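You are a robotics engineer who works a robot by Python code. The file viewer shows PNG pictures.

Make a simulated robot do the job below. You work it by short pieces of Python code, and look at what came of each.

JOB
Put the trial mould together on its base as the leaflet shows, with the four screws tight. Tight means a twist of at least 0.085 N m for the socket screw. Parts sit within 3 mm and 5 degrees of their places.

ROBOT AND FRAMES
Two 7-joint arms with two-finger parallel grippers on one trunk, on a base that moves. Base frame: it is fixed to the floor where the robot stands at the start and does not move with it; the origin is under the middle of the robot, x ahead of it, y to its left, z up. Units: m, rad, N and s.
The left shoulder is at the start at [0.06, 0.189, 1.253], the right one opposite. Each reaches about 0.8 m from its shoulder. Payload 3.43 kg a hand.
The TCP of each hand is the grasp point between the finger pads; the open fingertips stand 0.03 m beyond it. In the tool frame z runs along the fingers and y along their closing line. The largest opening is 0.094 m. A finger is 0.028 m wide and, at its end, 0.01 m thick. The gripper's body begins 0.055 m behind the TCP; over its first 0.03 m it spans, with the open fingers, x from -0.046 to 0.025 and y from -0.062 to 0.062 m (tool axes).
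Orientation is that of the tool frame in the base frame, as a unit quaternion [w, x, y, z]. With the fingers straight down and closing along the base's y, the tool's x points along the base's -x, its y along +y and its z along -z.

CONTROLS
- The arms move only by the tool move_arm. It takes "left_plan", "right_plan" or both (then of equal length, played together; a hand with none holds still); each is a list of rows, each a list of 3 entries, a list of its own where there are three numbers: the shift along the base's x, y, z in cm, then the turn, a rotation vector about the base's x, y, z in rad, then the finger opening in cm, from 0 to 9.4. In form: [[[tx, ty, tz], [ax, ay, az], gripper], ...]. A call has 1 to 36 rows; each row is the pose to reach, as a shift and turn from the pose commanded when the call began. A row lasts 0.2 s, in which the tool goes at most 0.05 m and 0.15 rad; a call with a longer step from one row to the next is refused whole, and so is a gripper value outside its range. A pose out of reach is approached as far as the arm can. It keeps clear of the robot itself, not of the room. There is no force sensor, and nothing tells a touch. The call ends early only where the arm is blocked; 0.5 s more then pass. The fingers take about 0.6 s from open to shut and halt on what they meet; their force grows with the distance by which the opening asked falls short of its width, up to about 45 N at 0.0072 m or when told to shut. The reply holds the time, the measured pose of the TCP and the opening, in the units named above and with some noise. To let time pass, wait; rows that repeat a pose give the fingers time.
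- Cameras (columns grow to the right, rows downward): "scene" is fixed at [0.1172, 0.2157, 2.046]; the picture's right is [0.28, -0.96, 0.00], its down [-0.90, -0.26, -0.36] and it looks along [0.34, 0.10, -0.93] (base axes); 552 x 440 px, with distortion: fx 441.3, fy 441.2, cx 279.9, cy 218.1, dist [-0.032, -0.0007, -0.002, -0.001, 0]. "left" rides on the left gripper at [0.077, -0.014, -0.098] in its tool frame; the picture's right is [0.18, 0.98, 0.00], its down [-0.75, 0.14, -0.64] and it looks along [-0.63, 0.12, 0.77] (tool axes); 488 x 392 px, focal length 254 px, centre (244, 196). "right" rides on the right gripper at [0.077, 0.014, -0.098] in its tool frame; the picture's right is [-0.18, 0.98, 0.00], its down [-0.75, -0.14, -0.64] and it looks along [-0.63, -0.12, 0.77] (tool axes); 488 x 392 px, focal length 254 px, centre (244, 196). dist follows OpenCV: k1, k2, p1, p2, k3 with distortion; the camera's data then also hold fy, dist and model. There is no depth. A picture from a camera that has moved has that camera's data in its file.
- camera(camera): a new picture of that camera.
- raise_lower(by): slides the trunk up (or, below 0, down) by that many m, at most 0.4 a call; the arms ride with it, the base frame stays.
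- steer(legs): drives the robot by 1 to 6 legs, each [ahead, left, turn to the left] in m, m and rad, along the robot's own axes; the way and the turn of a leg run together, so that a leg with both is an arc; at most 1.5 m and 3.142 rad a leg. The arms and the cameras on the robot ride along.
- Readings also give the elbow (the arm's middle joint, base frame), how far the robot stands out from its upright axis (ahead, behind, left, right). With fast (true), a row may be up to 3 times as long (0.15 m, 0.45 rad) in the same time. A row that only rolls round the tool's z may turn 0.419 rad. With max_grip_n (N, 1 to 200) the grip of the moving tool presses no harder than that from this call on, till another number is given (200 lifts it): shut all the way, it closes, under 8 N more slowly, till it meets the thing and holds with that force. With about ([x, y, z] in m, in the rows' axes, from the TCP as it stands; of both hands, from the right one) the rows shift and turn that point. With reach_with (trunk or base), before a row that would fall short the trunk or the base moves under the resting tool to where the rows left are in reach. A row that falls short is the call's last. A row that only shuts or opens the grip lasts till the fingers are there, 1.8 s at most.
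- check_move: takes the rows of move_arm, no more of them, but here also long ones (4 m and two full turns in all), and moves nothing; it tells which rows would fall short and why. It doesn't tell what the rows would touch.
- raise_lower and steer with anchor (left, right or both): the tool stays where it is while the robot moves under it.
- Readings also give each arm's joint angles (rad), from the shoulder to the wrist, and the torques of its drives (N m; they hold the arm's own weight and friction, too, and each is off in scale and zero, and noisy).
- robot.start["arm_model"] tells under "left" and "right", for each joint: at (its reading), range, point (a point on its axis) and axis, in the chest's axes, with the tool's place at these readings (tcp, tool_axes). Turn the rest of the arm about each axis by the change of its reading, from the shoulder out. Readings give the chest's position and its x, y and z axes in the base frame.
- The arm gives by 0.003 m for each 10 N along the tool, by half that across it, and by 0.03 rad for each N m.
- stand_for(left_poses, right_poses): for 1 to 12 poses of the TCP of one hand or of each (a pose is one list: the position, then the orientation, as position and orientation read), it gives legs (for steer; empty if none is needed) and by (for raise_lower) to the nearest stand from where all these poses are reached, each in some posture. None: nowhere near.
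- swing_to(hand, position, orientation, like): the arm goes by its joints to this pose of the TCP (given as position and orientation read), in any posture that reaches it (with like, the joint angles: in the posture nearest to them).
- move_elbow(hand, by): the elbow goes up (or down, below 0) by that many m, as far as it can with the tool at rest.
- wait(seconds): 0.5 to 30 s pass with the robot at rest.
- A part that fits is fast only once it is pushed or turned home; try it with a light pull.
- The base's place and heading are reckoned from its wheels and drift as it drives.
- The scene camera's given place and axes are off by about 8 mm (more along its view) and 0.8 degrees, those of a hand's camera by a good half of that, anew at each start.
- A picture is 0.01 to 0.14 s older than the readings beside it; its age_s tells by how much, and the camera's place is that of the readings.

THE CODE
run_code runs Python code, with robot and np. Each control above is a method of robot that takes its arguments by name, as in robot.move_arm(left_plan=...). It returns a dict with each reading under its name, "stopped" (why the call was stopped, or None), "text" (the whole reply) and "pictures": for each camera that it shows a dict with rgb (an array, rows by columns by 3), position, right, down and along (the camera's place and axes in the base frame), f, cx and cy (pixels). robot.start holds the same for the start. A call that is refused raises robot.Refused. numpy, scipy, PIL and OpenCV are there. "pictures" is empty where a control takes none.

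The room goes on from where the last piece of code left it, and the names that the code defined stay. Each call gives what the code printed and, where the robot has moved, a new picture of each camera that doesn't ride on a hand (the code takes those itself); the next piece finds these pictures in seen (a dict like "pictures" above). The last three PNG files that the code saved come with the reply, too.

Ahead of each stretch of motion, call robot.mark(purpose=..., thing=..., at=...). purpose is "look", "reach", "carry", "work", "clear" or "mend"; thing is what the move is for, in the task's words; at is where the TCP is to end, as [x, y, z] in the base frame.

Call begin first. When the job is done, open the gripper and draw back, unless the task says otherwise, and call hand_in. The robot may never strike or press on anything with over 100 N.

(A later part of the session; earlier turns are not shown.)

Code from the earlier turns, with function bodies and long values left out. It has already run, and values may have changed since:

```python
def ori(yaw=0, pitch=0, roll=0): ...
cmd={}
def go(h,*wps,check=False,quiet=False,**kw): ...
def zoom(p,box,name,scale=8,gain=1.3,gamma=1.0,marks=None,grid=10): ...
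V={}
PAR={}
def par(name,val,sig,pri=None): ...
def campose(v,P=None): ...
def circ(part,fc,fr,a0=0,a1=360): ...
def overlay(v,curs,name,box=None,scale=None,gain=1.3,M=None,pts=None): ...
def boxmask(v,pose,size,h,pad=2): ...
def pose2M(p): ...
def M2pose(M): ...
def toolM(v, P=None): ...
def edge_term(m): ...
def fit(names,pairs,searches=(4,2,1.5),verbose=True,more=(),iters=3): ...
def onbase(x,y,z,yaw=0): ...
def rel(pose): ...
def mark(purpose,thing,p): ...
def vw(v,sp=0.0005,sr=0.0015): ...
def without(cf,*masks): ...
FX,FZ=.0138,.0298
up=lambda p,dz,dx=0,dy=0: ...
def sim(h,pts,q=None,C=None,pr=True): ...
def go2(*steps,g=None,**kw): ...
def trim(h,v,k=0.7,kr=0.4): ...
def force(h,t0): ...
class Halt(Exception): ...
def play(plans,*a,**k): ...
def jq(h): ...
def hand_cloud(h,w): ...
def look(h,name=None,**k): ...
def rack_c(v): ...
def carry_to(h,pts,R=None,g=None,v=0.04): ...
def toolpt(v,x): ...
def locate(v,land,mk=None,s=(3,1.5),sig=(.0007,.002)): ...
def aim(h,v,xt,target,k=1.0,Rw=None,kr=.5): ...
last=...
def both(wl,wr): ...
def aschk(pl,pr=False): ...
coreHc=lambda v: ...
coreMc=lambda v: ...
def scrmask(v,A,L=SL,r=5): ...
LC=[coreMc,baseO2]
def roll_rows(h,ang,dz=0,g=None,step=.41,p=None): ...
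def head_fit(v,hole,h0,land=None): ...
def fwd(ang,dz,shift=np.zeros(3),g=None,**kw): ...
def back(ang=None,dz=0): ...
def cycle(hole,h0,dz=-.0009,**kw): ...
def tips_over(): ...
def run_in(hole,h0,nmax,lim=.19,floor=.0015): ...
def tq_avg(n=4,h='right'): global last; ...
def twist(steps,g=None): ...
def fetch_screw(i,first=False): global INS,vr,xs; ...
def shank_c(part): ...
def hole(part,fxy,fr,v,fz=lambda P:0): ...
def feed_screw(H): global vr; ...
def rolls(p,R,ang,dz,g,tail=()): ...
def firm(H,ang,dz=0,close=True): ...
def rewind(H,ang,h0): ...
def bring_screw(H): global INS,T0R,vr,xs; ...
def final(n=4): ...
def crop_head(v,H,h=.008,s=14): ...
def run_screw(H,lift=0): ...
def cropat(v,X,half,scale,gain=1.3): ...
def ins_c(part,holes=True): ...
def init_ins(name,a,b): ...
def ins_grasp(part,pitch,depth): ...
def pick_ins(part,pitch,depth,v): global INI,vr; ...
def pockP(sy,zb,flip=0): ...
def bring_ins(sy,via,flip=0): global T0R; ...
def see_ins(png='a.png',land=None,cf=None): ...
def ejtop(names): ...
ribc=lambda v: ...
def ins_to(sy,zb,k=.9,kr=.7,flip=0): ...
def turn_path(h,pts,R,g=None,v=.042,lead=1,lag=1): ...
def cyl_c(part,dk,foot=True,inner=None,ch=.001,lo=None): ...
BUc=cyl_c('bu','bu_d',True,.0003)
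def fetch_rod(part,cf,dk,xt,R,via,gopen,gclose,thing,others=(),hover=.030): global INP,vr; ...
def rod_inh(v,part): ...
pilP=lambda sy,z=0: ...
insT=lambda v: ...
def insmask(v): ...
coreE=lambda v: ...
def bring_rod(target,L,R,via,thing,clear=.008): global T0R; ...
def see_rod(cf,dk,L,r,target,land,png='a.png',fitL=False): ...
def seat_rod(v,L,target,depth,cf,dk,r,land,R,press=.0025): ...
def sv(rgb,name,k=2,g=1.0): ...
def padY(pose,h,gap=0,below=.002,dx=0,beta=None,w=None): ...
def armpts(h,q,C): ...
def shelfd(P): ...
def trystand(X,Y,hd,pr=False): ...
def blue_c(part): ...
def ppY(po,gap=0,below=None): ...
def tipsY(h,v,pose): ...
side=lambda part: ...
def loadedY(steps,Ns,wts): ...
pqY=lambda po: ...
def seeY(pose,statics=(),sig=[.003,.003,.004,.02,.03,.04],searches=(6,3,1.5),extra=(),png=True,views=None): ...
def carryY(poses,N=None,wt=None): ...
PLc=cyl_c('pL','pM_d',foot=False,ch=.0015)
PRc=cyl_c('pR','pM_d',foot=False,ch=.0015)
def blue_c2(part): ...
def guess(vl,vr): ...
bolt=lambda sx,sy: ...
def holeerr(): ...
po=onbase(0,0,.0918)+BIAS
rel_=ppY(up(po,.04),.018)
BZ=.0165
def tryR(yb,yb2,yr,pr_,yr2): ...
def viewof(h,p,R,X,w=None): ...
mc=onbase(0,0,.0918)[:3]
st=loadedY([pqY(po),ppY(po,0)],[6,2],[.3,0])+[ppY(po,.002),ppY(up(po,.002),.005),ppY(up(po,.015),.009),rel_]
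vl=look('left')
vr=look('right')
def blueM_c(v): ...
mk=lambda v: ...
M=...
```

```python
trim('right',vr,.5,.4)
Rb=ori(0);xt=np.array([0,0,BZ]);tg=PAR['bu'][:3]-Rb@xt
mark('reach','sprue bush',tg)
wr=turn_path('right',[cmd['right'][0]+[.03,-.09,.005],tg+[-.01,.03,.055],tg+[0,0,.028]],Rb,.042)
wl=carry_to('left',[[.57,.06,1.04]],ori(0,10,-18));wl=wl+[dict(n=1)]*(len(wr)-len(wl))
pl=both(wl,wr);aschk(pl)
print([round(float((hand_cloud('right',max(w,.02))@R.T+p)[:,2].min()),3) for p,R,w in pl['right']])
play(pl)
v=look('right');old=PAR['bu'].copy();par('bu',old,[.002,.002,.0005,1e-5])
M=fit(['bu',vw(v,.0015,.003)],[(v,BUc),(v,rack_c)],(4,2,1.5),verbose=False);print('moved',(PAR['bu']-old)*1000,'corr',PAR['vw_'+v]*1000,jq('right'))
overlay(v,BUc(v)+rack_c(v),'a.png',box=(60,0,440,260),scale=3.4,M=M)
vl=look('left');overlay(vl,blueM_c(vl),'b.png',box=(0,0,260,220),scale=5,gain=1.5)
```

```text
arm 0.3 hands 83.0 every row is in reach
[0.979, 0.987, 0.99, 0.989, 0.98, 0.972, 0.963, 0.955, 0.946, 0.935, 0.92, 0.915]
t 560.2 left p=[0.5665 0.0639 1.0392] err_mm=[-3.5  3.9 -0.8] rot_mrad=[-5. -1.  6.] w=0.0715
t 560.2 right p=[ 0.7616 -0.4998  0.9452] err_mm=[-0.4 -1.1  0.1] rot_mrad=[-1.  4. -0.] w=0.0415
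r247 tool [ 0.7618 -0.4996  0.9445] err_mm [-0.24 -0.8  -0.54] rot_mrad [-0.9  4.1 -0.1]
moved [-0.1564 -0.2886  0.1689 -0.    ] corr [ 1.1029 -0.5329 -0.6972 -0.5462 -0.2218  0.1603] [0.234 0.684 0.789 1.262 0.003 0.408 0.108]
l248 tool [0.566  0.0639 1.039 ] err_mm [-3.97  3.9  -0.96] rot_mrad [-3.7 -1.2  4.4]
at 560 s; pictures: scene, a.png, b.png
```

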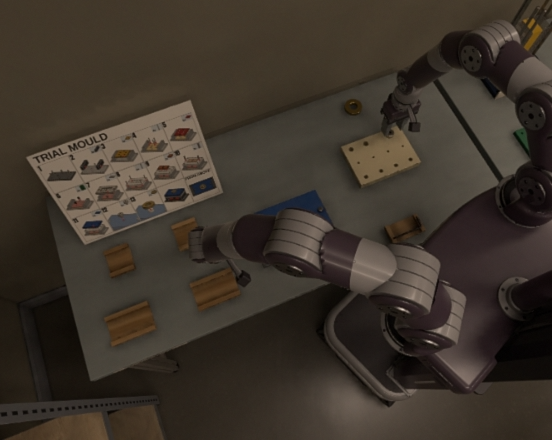

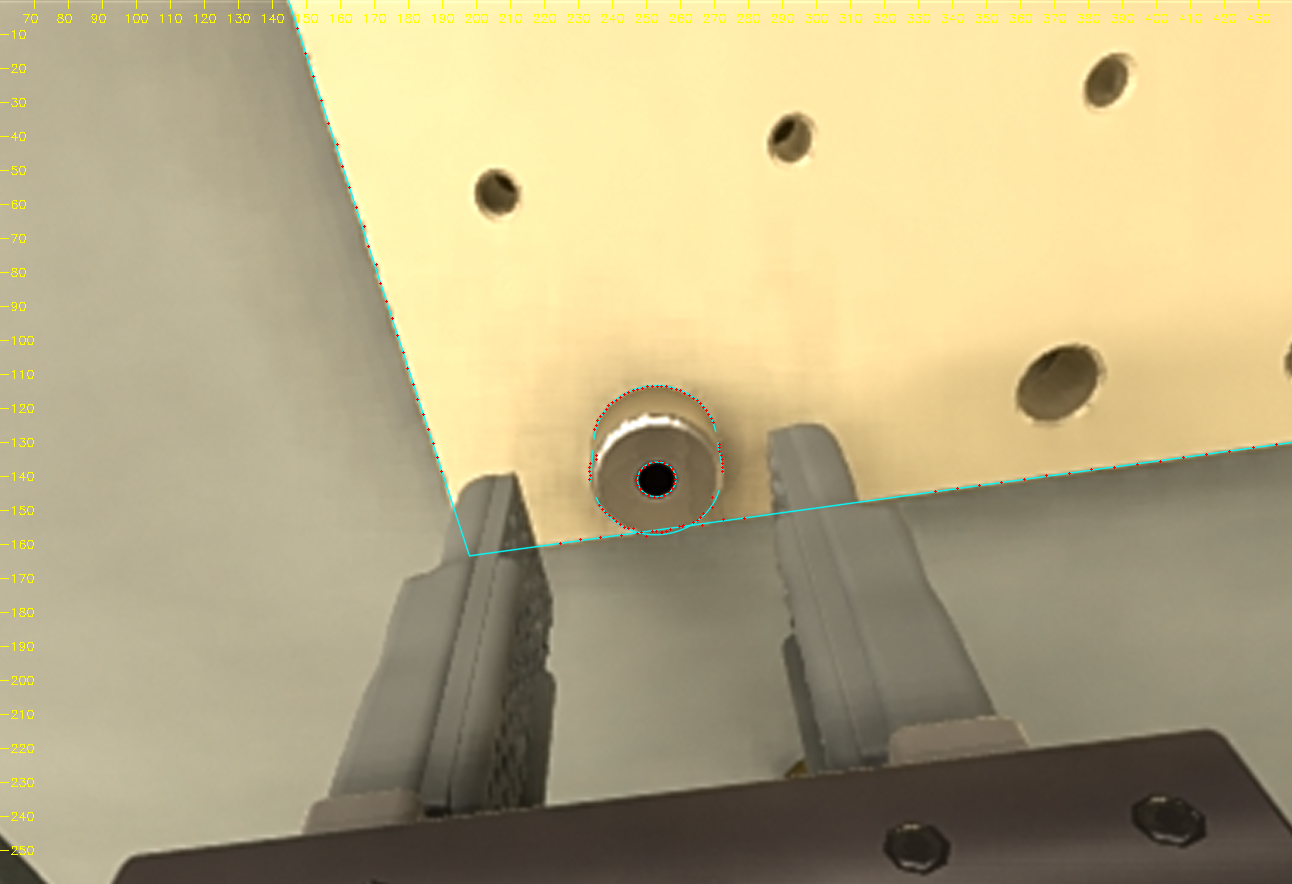

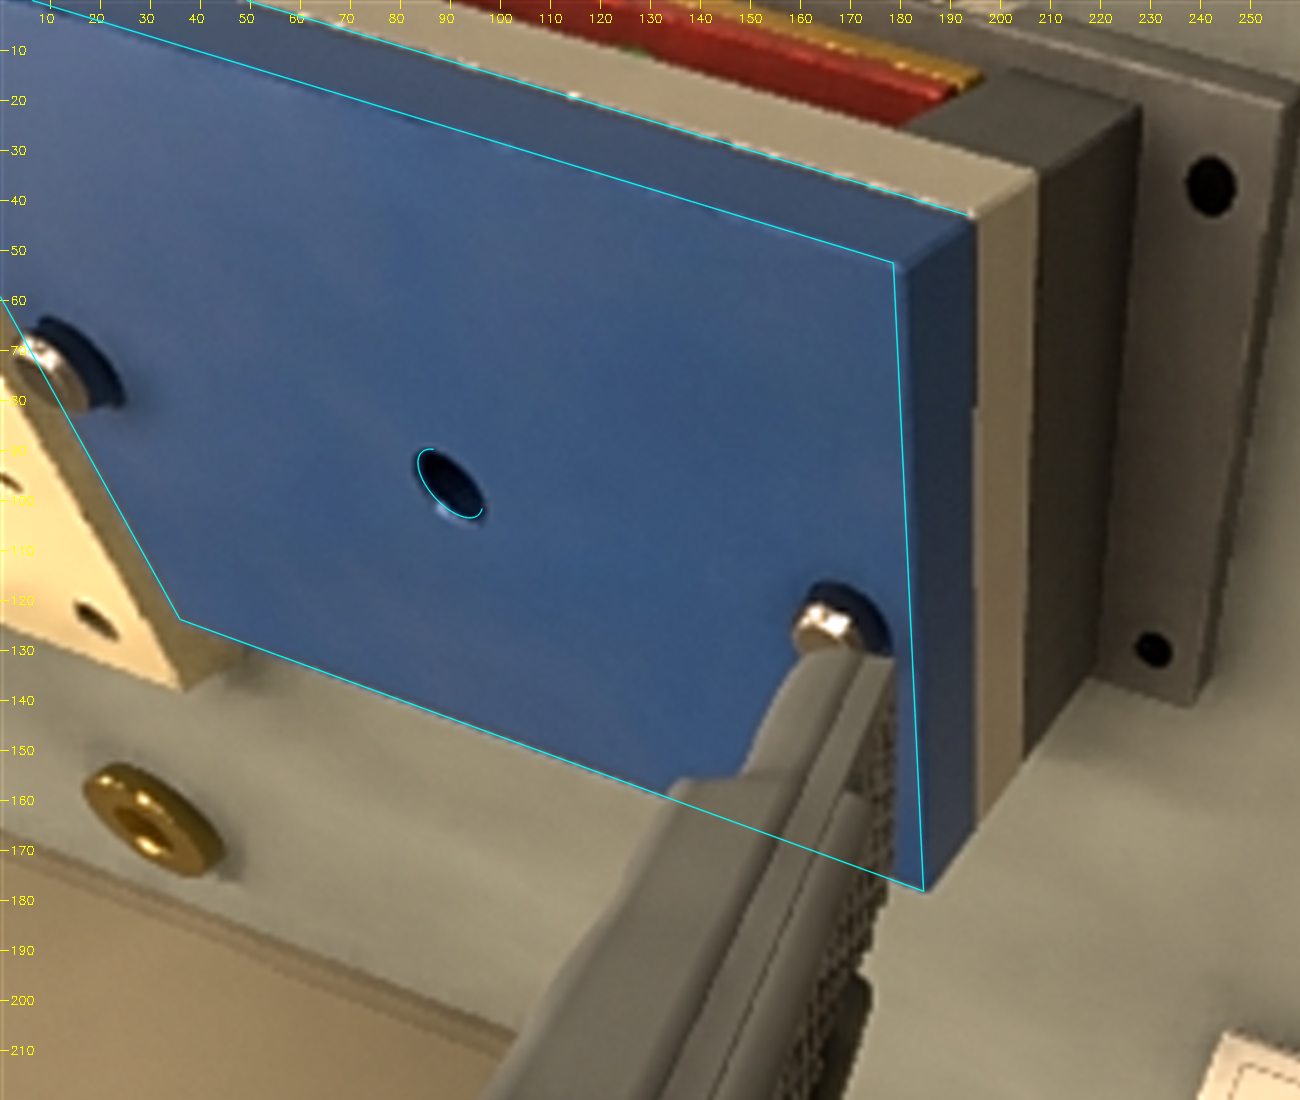

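```python
go('right',dict(**aim('right',v,xt,PAR['bu'][:3],1.0,Rb),n=2),quiet=True)
v=look('right');M=locate(v,[rack_c,BUc]);A=np.linalg.inv(toolM(v))@pose2M(PAR['bu']);print('top in tool',np.round(A[:3,3]*1000,1))
overlay(v,BUc(v),'a.png',box=(170,80,330,220),scale=6,M=M)
if np.abs(A[:3,3]-xt).max()>.003: raise Halt('not there')
a=aim('right',v,np.array([A[0,3],0,A[2,3]]),PAR['bu'][:3],.9);rows=[dict(**a,n=1)] if abs(A[1,3])>.0007 else []
go('right',*rows,dict(g=.018,n=1))
v=look('right');locate(v,[rack_c]);M=fit(['bu'],[(v,BUc)],(2,1.5),verbose=False);INP=rod_inh(v,'bu');print(PAR['bu'])
overlay(v,BUc(v),'b.png',box=(170,80,330,220),scale=6,M=M)
```

```text
r249 tool [ 0.7592 -0.4956  0.919 ] err_mm [-1.76  2.03  0.58] rot_mrad [-2.   6.2  0.7]
top in tool [-2.2 -2.5 18.8]
t 561.8 right p=[ 0.7611 -0.4988  0.92  ] err_mm=[0.1 1.1 1.5] rot_mrad=[6. 3. 2.] w=0.0247
r250 tool [ 0.7609 -0.4986  0.9195] err_mm [-0.07  1.27  1.04] rot_mrad [6.  3.2 1.1]
  in hand [-1.3116  0.     18.664 ]
[ 0.7618 -0.4989  0.9006  0.    ]
at 562 s; pictures: scene, a.png, b.png
```

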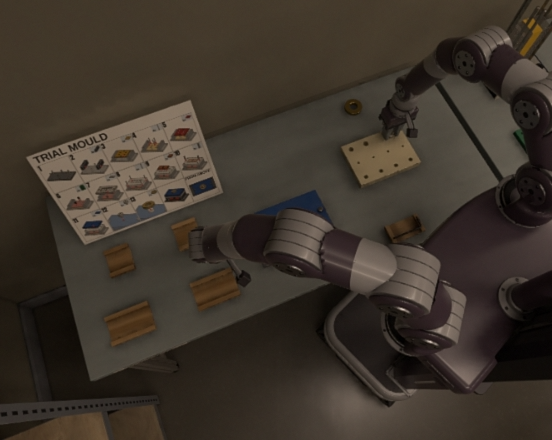

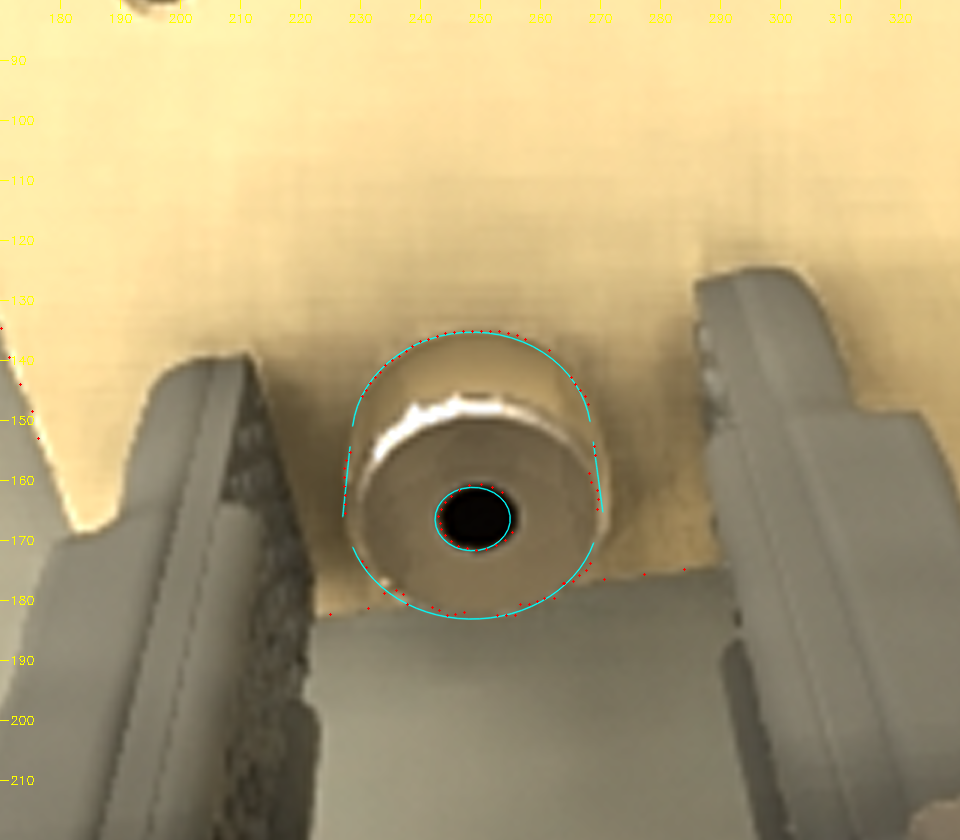

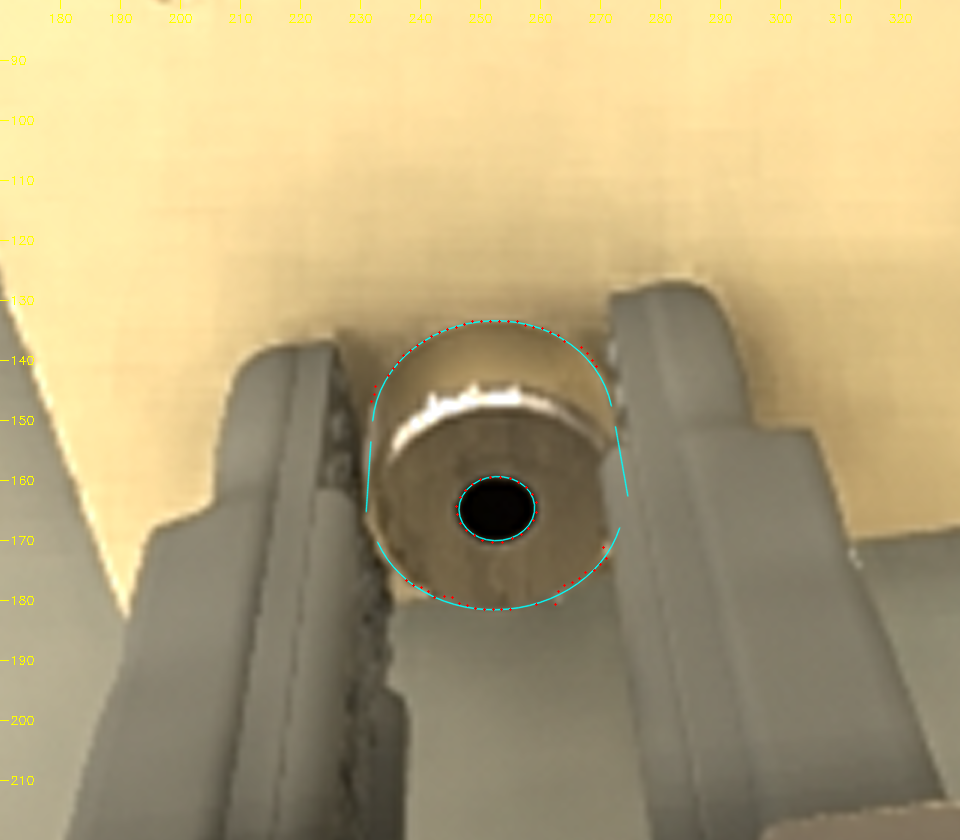

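```python
HC=PAR['blM'][:3].copy();Rb2=ori(25);L=.0405
p0=cmd['right'][0].copy();xf=(INP@[0,0,-L,1])[:3];hv=HC+[0,0,.006]-Rb2@xf;print(hv)
mark('carry','sprue bush',HC+[0,0,.0155+.0187])
w=turn_path('right',[p0+[0,0,.035],p0+[-.02,.05,.09],hv+[.05,-.13,.018],hv+[.012,-.03,.012],hv],Rb2,lead=2)
print([np.round(x['p']+x['R']@xf,3).tolist() for x in w]);sim('right',w[-4:])
go('right',*w);T0R=np.array(last['right_joint torques'])
v=look('right');vl=look('left')
par('rodH',M2pose(toolM(v)@INP),[.001,.001,.001,1e-5,.005,.005])
overlay(v,blueM_c(v)+cyl_c('rodH','bu_d',inner=.0001)(v),'a.png',box=(150,40,350,220),scale=5.5,gain=1.5);overlay(vl,blueM_c(vl)+cyl_c('rodH','bu_d')(vl),'b.png',box=(0,50,150,190),scale=7.5,gain=1.5)
```

```text
[ 0.597  -0.1013  1.0279]
[[0.762, -0.5, 0.865], [0.762, -0.5, 0.883], [0.757, -0.488, 0.908], [0.747, -0.463, 0.936], [0.735, -0.432, 0.952], [0.72, -0.397, 0.958], [0.705, -0.362, 0.964], [0.69, -0.327, 0.97], [0.675, -0.292, 0.976], [0.66, -0.257, 0.982], [0.645, -0.222, 0.986], [0.631, -0.185, 0.984], [0.617, -0.15, 0.982], [0.607, -0.122, 0.977], [0.601, -0.106, 0.971], [0.598, -0.101, 0.969]]
right [ 0.6161 -0.1498  1.041 ] [-0.66  0.68  0.59  1.14  0.    0.74  0.63] 0.0
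right [ 0.6055 -0.1223  1.0363] [-0.71  0.76  0.54  1.05  0.    0.79  0.65] 0.0
right [ 0.5991 -0.1065  1.03  ] [-0.73  0.82  0.51  1.    0.    0.81  0.64] 0.0
right [ 0.597  -0.1013  1.0279] [-0.74  0.84  0.5   0.98  0.    0.82  0.65] 0.0
t 565.6 right p=[ 0.5951 -0.099   1.0271] err_mm=[-2.   2.3 -0.8] rot_mrad=[-2.  5.  2.] w=0.0246
r251 tool [ 0.5952 -0.0988  1.0276] err_mm [-1.86  2.5  -0.3 ] rot_mrad [-1.8  6.   4. ]
l252 tool [0.5655 0.0643 1.0394] err_mm [-4.46  4.29 -0.56] rot_mrad [-4.5 -2.4  4.3]
at 566 s; pictures: scene, a.png, b.png
```

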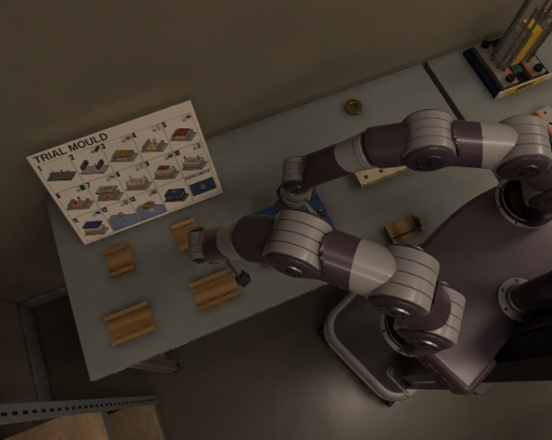

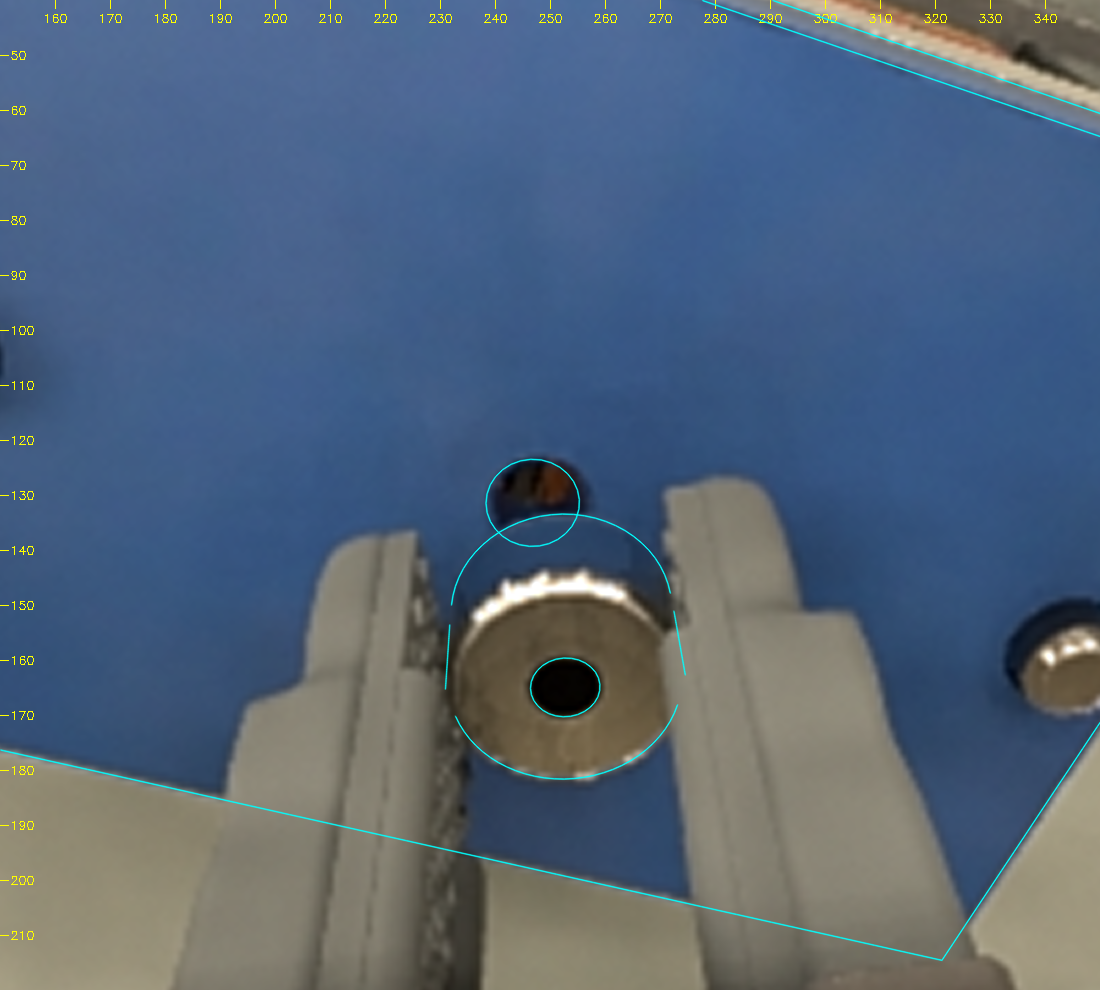

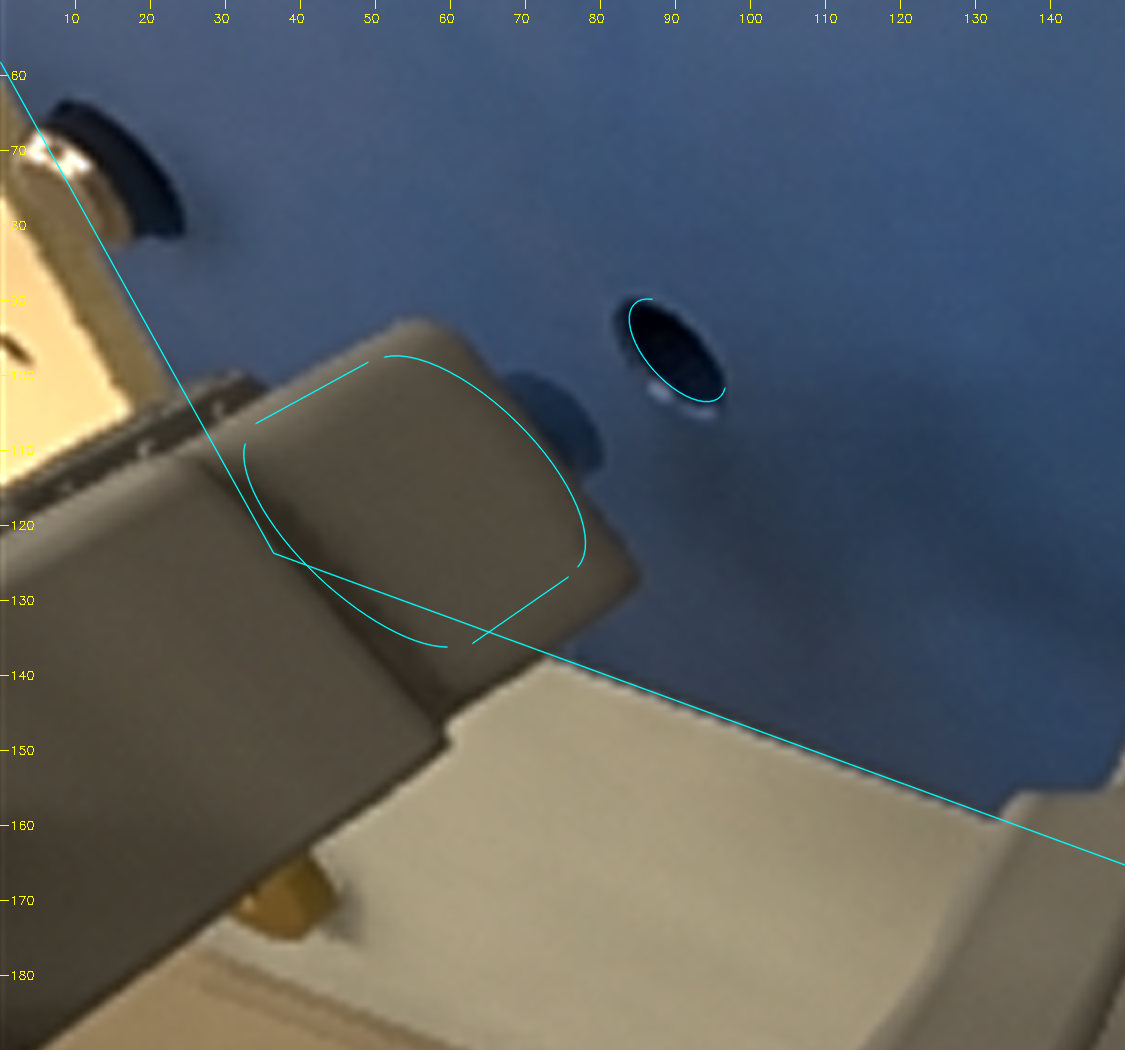

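```python
blE=lambda v:blue_c2('blM')(v)[:-2]
pilT=lambda v:[c for f in(PLc,PRc) for c in f(v)[2:]]
def landB(v): return [blueM_c]+[without(l,mk(v)) for l in LC]
def locB(v,rad=.0127,L=.03,held=True):
    m=scrmask(v,toolM(vR)@INP,L,rad) if held else None
    return locate(v,landB(v),m,s=(3,1.5,1.2),sig=(.001,.003))
vR=v
M=locate(v,landB(v),scrmask(v,toolM(v)@INP,.0155,22),s=(3,1.5,1.2),sig=(.001,.003));M2=locate(vl,landB(vl),None,s=(3,1.5,1.2),sig=(.001,.003));print(PAR['vw_'+v]*1000,PAR['vw_'+vl]*1000)
par('rodH',M2pose(toolM(v)@INP),[.001,.001,.001,1e-5,.005,.005]);print('top - hole',(PAR['rodH'][:3]-HC)*1000)
cs=[circ('rodH',lambda P,L=L:np.array([0,0,-L]),lambda P:.0056) for L in(.026,.029,.032)]
overlay(vl,blueM_c(vl)+cs,'b.png',box=(55,80,105,125),scale=20,gain=1.5)
overlay(v,[m['cur'] for m in M],'a.png',box=(0,0,488,280),scale=2.6,gain=1.5,M=M)
```

```text
[-0.2329 -0.653  -0.46    0.0706 -3.2732  0.4149] [ 0.258  -0.6848 -1.0497  0.3841 -0.5878 -0.2711]
top - hole [-1.9806  2.0543 45.9828]
at 566 s; pictures: b.png, a.png
```

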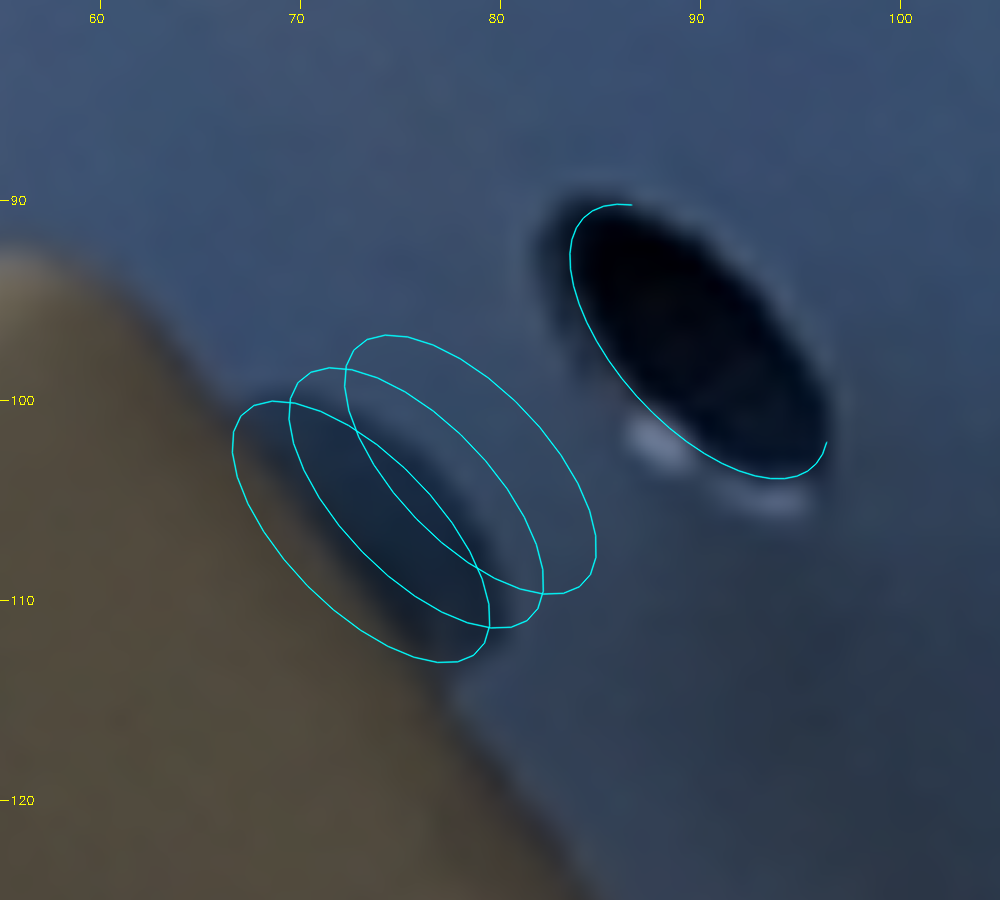

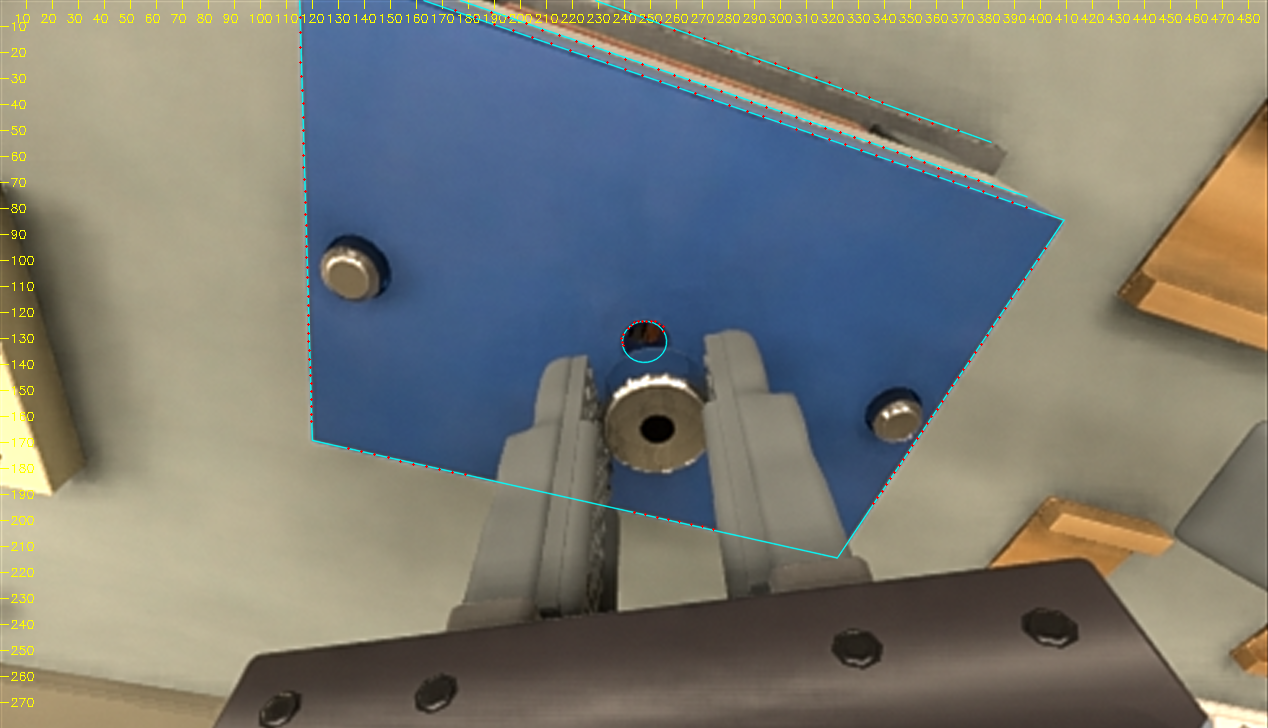

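```python
L=.0283;xf=(INP@[0,0,-L,1])[:3]
def seeB(L,png='a.png',rpx=22):
    v=look('right');M=locate(v,[blE]+[without(l,mk(v)) for l in LC],scrmask(v,toolM(v)@INP,.0155,rpx),s=(3,1.5,1.2),sig=(.001,.003))
    par('rodH',M2pose(toolM(v)@INP),[.001,.001,.001,1e-5,.005,.005]);d=toolpt(v,(INP@[0,0,-L,1])[:3])-HC
    print('foot - hole',np.round(d*1000,2),'top - hole',np.round((PAR['rodH'][:3]-HC)*1000,2),'corr',np.round(PAR['vw_'+v]*1000,1),'force',force('right',T0R))
    overlay(v,blueM_c(v)+cyl_c('rodH','bu_d',inner=.0001)(v),png,box=(150,60,350,220),scale=5.5,gain=1.5);return v,d
a=aim('right',v,xf,HC+[0,0,.0025],.9,Rb2);go('right',dict(**a,n=2))
v,d=seeB(L)
```

```text
t 566.5 right p=[ 0.5977 -0.1017  1.0125] err_mm=[-1.1  1.3 -0.2] rot_mrad=[-2.  7.  4.] w=0.0246
r253 tool [ 0.5973 -0.1009  1.0121] err_mm [-1.41  2.06 -0.64] rot_mrad [-2.3  6.4  4.5]
foot - hole [ 0.67 -0.37  1.67] top - hole [ 0.59 -0.18 29.97] corr [ 0.2 -0.7 -1.  -0.8 -3.6  1.2] force [-0.3 -0.1  0. ]
at 566 s; pictures: scene, a.png
```

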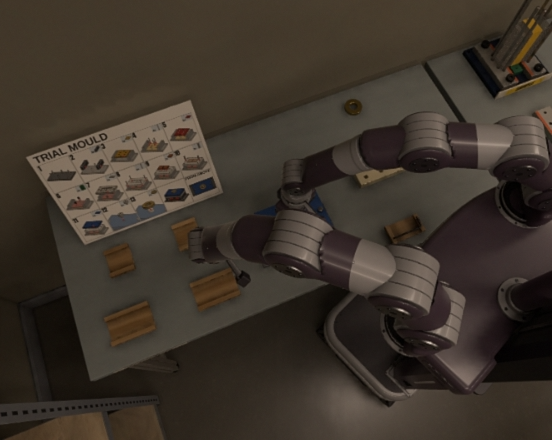

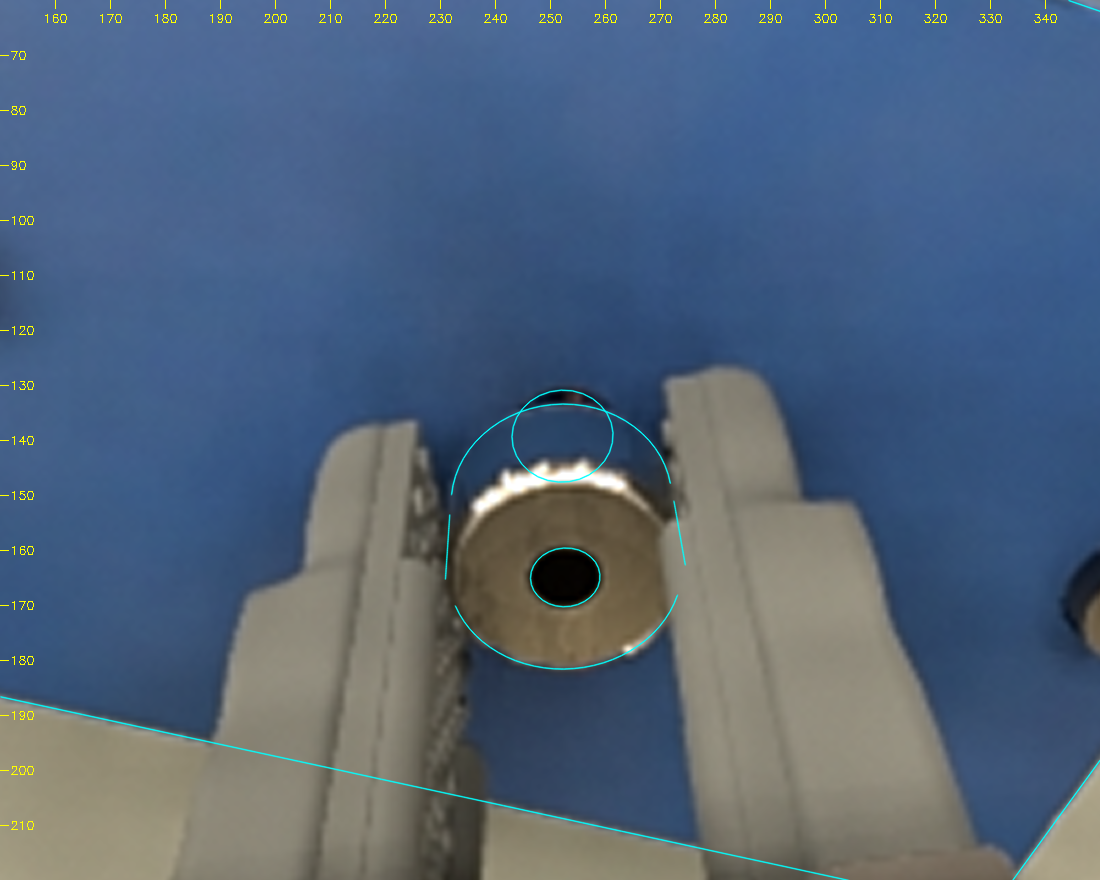

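```python
a=aim('right',v,xf,HC+[0,0,.0],.8,Rb2)
go('right',dict(**a,n=1),dict(p=a['p']+[0,0,-.003],n=1),dict(p=a['p']+[0,0,-.007],n=1),quiet=True)
v,d=seeB(L)
if force('right',T0R)[2]<-5 or d[2]>-.004: raise Halt('not in')
mark('work','sprue bush',HC+[0,0,.0155+.0187])
a=aim('right',v,(INP@[0,0,0,1])[:3],HC+[0,0,.0155],.5,Rb2)
go('right',dict(p=a['p']+[0,0,.001],R=a['R'],n=1),dict(p=a['p']+[0,0,-.003],n=2))
v,d=seeB(L,'b.png');vl=look('left');overlay(vl,blueM_c(vl)+cyl_c('rodH','bu_d')(vl),'c.png',box=(30,60,140,150),scale=10,gain=1.5)
```

```text
r254 tool [ 0.5966 -0.1016  1.0035] err_mm [-1.57  1.14 -0.62] rot_mrad [1.4 5.1 7.7]
foot - hole [-0.06 -0.04 -6.41] top - hole [-0.16 -0.   21.89] corr [ 0.3  0.  -0.3 -0.3 -2.1  0.6] force [-1.3 -3.1  0.5]
t 568.9 right p=[ 0.5973 -0.1024  0.9969] err_mm=[-1.   0.3  2.2] rot_mrad=[2. 6. 1.] w=0.0246
r255 tool [ 0.5967 -0.1012  0.9966] err_mm [-1.51  1.54  1.95] rot_mrad [2.8 5.4 1.9]
foot - hole [ -0.04   0.03 -13.53] top - hole [-0.07  0.1  14.77] corr [ 0.5 -0.1 -0.4 -0.9  0.2 -0.3] force [-0.4 -0.6 -5. ]
l256 tool [0.5652 0.0634 1.0394] err_mm [-4.82  3.42 -0.56] rot_mrad [-4.4 -2.4  4. ]
at 569 s; pictures: scene, a.png, b.png, c.png
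```

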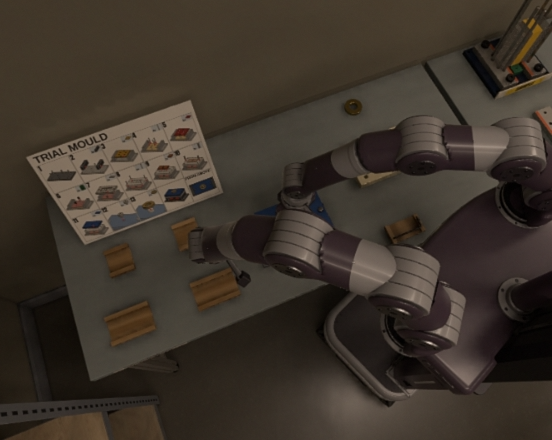

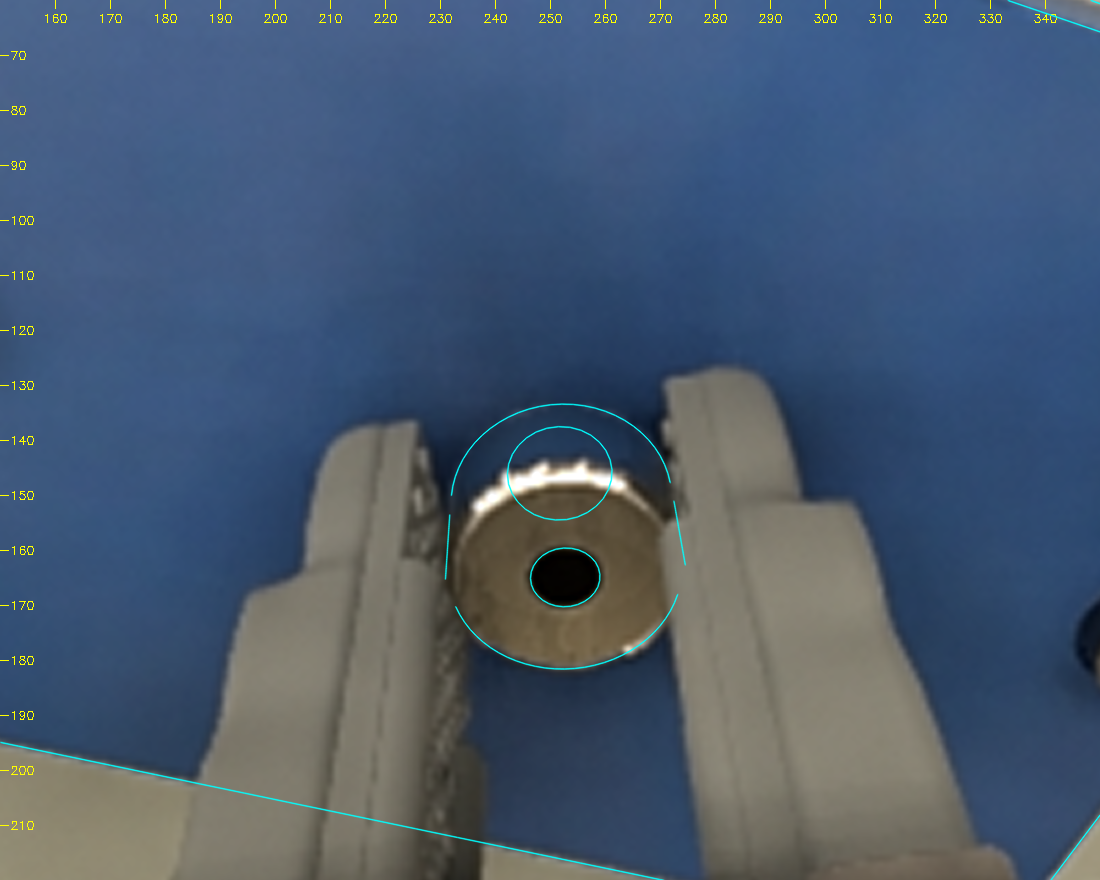

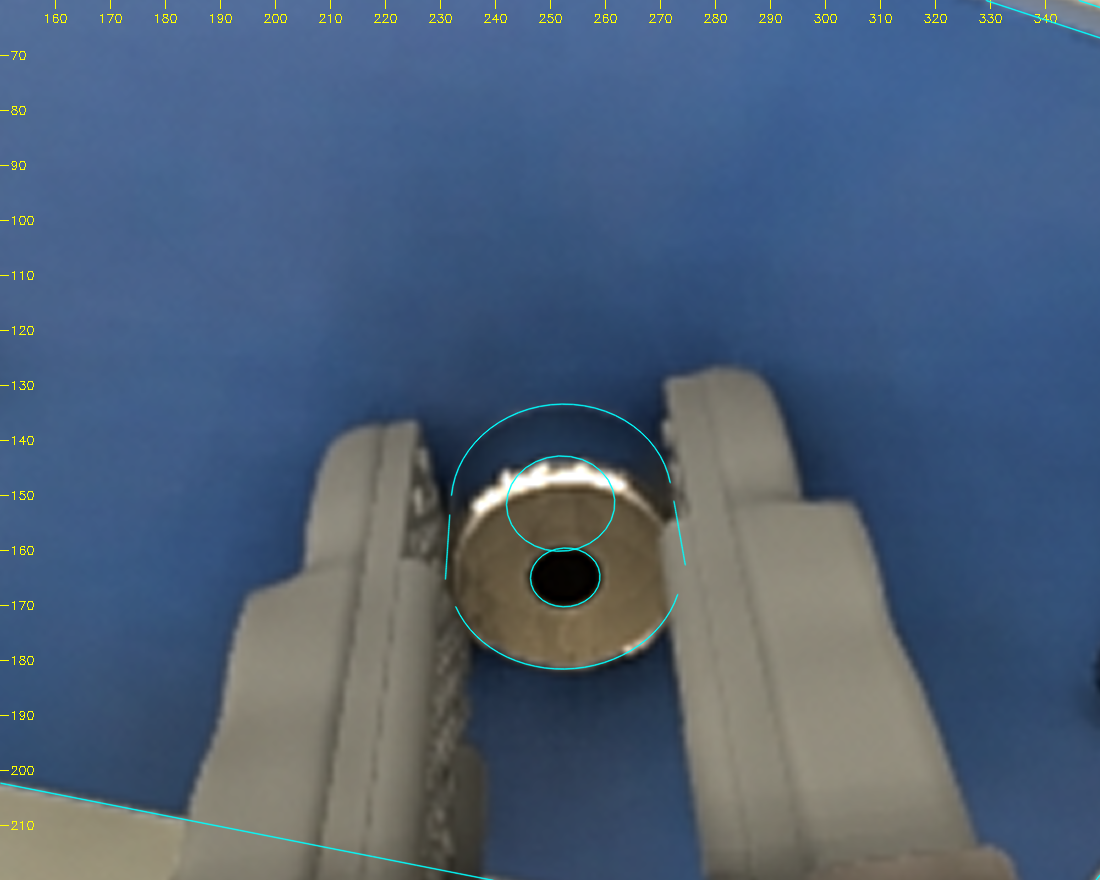

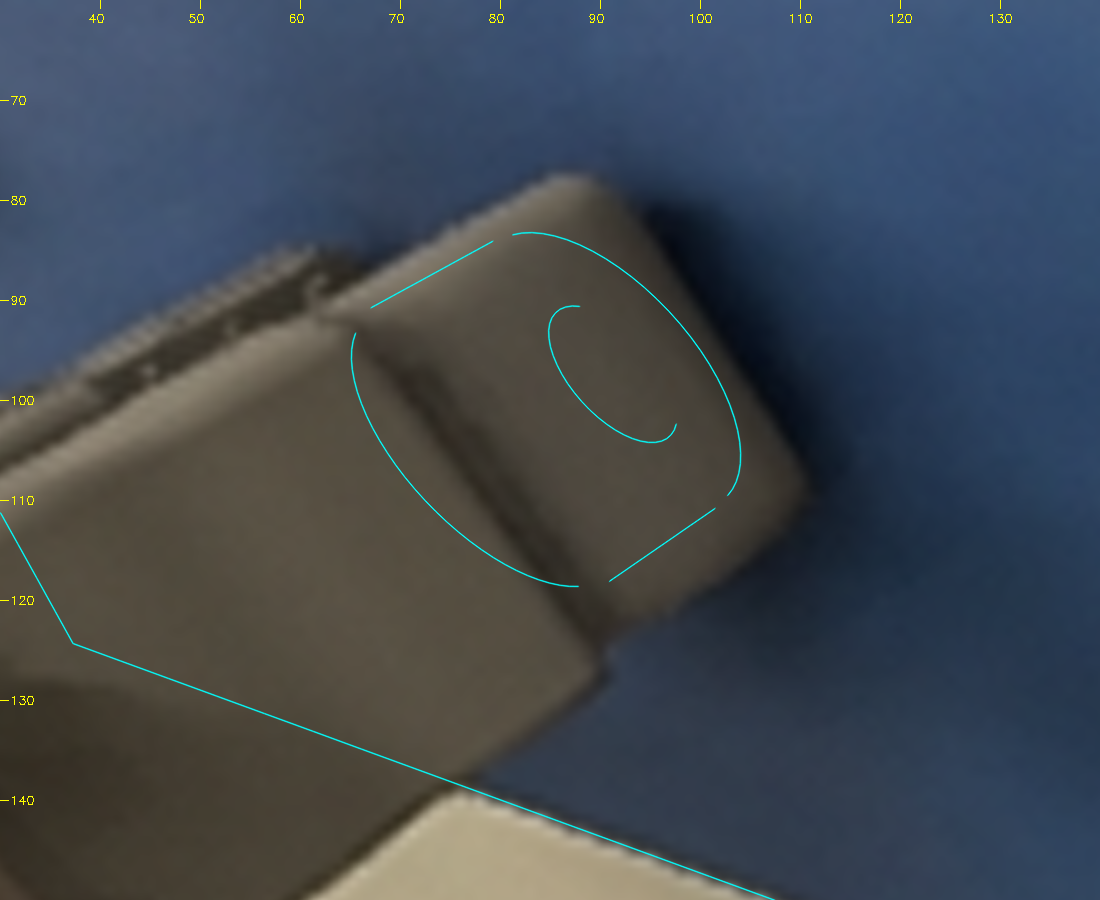

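```python
p=cmd['right'][0].copy();mark('clear','sprue bush',p+[0,0,.032])
go('right',dict(p=p+[0,0,.003],g=.040,n=2),dict(p=p+[0,0,.014],n=1),dict(p=p+[0,0,.032],n=1))
v=look('right');vl=look('left')
par('buM',np.r_[HC+[0,0,.0155],0],[.001,.001,.002,1e-5]);BMc=cyl_c('buM','bu_d',inner=.0001)
for x in(v,vl): locate(x,[blE]+[without(l,mk(x)) for l in LC],s=(3,1.5,1.2),sig=(.001,.003))
M=fit(['buM'],[(v,BMc),(vl,BMc)],(2,1.5),verbose=False);print('bush top - plate centre',(PAR['buM'][:3]-HC)*1000)
overlay(v,BMc(v),'a.png',box=(150,60,350,220),scale=5.5,gain=1.5,M=M);overlay(vl,BMc(vl),'b.png',box=(30,60,140,150),scale=10,gain=1.5,M=M)
for pr_ in(0,3,5,8):
    R=ori(8,pr_);t_=PAR['ri'][:3]+[0,0,-.0075]-R@[0,0,FZ];sim('right',[dict(p=t_+[-.1,.1,.08],R=R),dict(p=t_+[0,0,.03],R=R),dict(p=t_,R=R)])
```

```text
t 570.3 right p=[ 0.595  -0.1026  1.0271] err_mm=[-3.2  0.2  0.4] rot_mrad=[-0.  6.  1.] w=0.0395
r257 tool [ 0.5949 -0.1019  1.0266] err_mm [-3.3   0.84 -0.07] rot_mrad [0.2 6.  1.7]
l258 tool [0.5655 0.0637 1.0393] err_mm [-4.54  3.7  -0.67] rot_mrad [-4.1 -1.4  3.9]
bush top - plate centre [-0.0422  0.0303 15.0239]
right [ 0.808  -0.3528  0.9735] [-0.06  0.9   0.55  1.01  0.    0.69  0.26] 0.0
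right [ 0.908  -0.4528  0.9235] [0.18 1.43 0.2  0.57 0.   0.94 0.02] 0.0
right [ 0.908  -0.4528  0.8935] [0.18 1.59 0.08 0.54 0.   0.94 0.02] 0.0
right [ 0.8064 -0.3531  0.9735] [-0.07  0.85  0.59  1.05 -0.02  0.6   0.29] 0.0
right [ 0.9064 -0.4531  0.9235] [0.18 1.33 0.31 0.63 0.   0.82 0.03] 0.0
right [ 0.9064 -0.4531  0.8935] [0.18 1.45 0.26 0.55 0.   0.83 0.03] 0.0
right [ 0.8054 -0.3532  0.9734] [-0.07  0.82  0.61  1.08 -0.04  0.54  0.31] 0.0
right [ 0.9054 -0.4532  0.9234] [ 0.18  1.28  0.35  0.68 -0.    0.75  0.03] 0.0
right [ 0.9054 -0.4532  0.8934] [ 0.18  1.39  0.31  0.6  -0.    0.74  0.03] 0.0
right [ 0.8039 -0.3534  0.9733] [-0.08  0.78  0.65  1.12 -0.09  0.45  0.36] 0.0
right [ 0.9039 -0.4534  0.9233] [ 0.18  1.21  0.41  0.74 -0.    0.64  0.03] 0.0
right [ 0.9039 -0.4534  0.8933] [ 0.18  1.32  0.38  0.67 -0.    0.63  0.03] 0.0
at 570 s; pictures: scene, a.png, b.png
```

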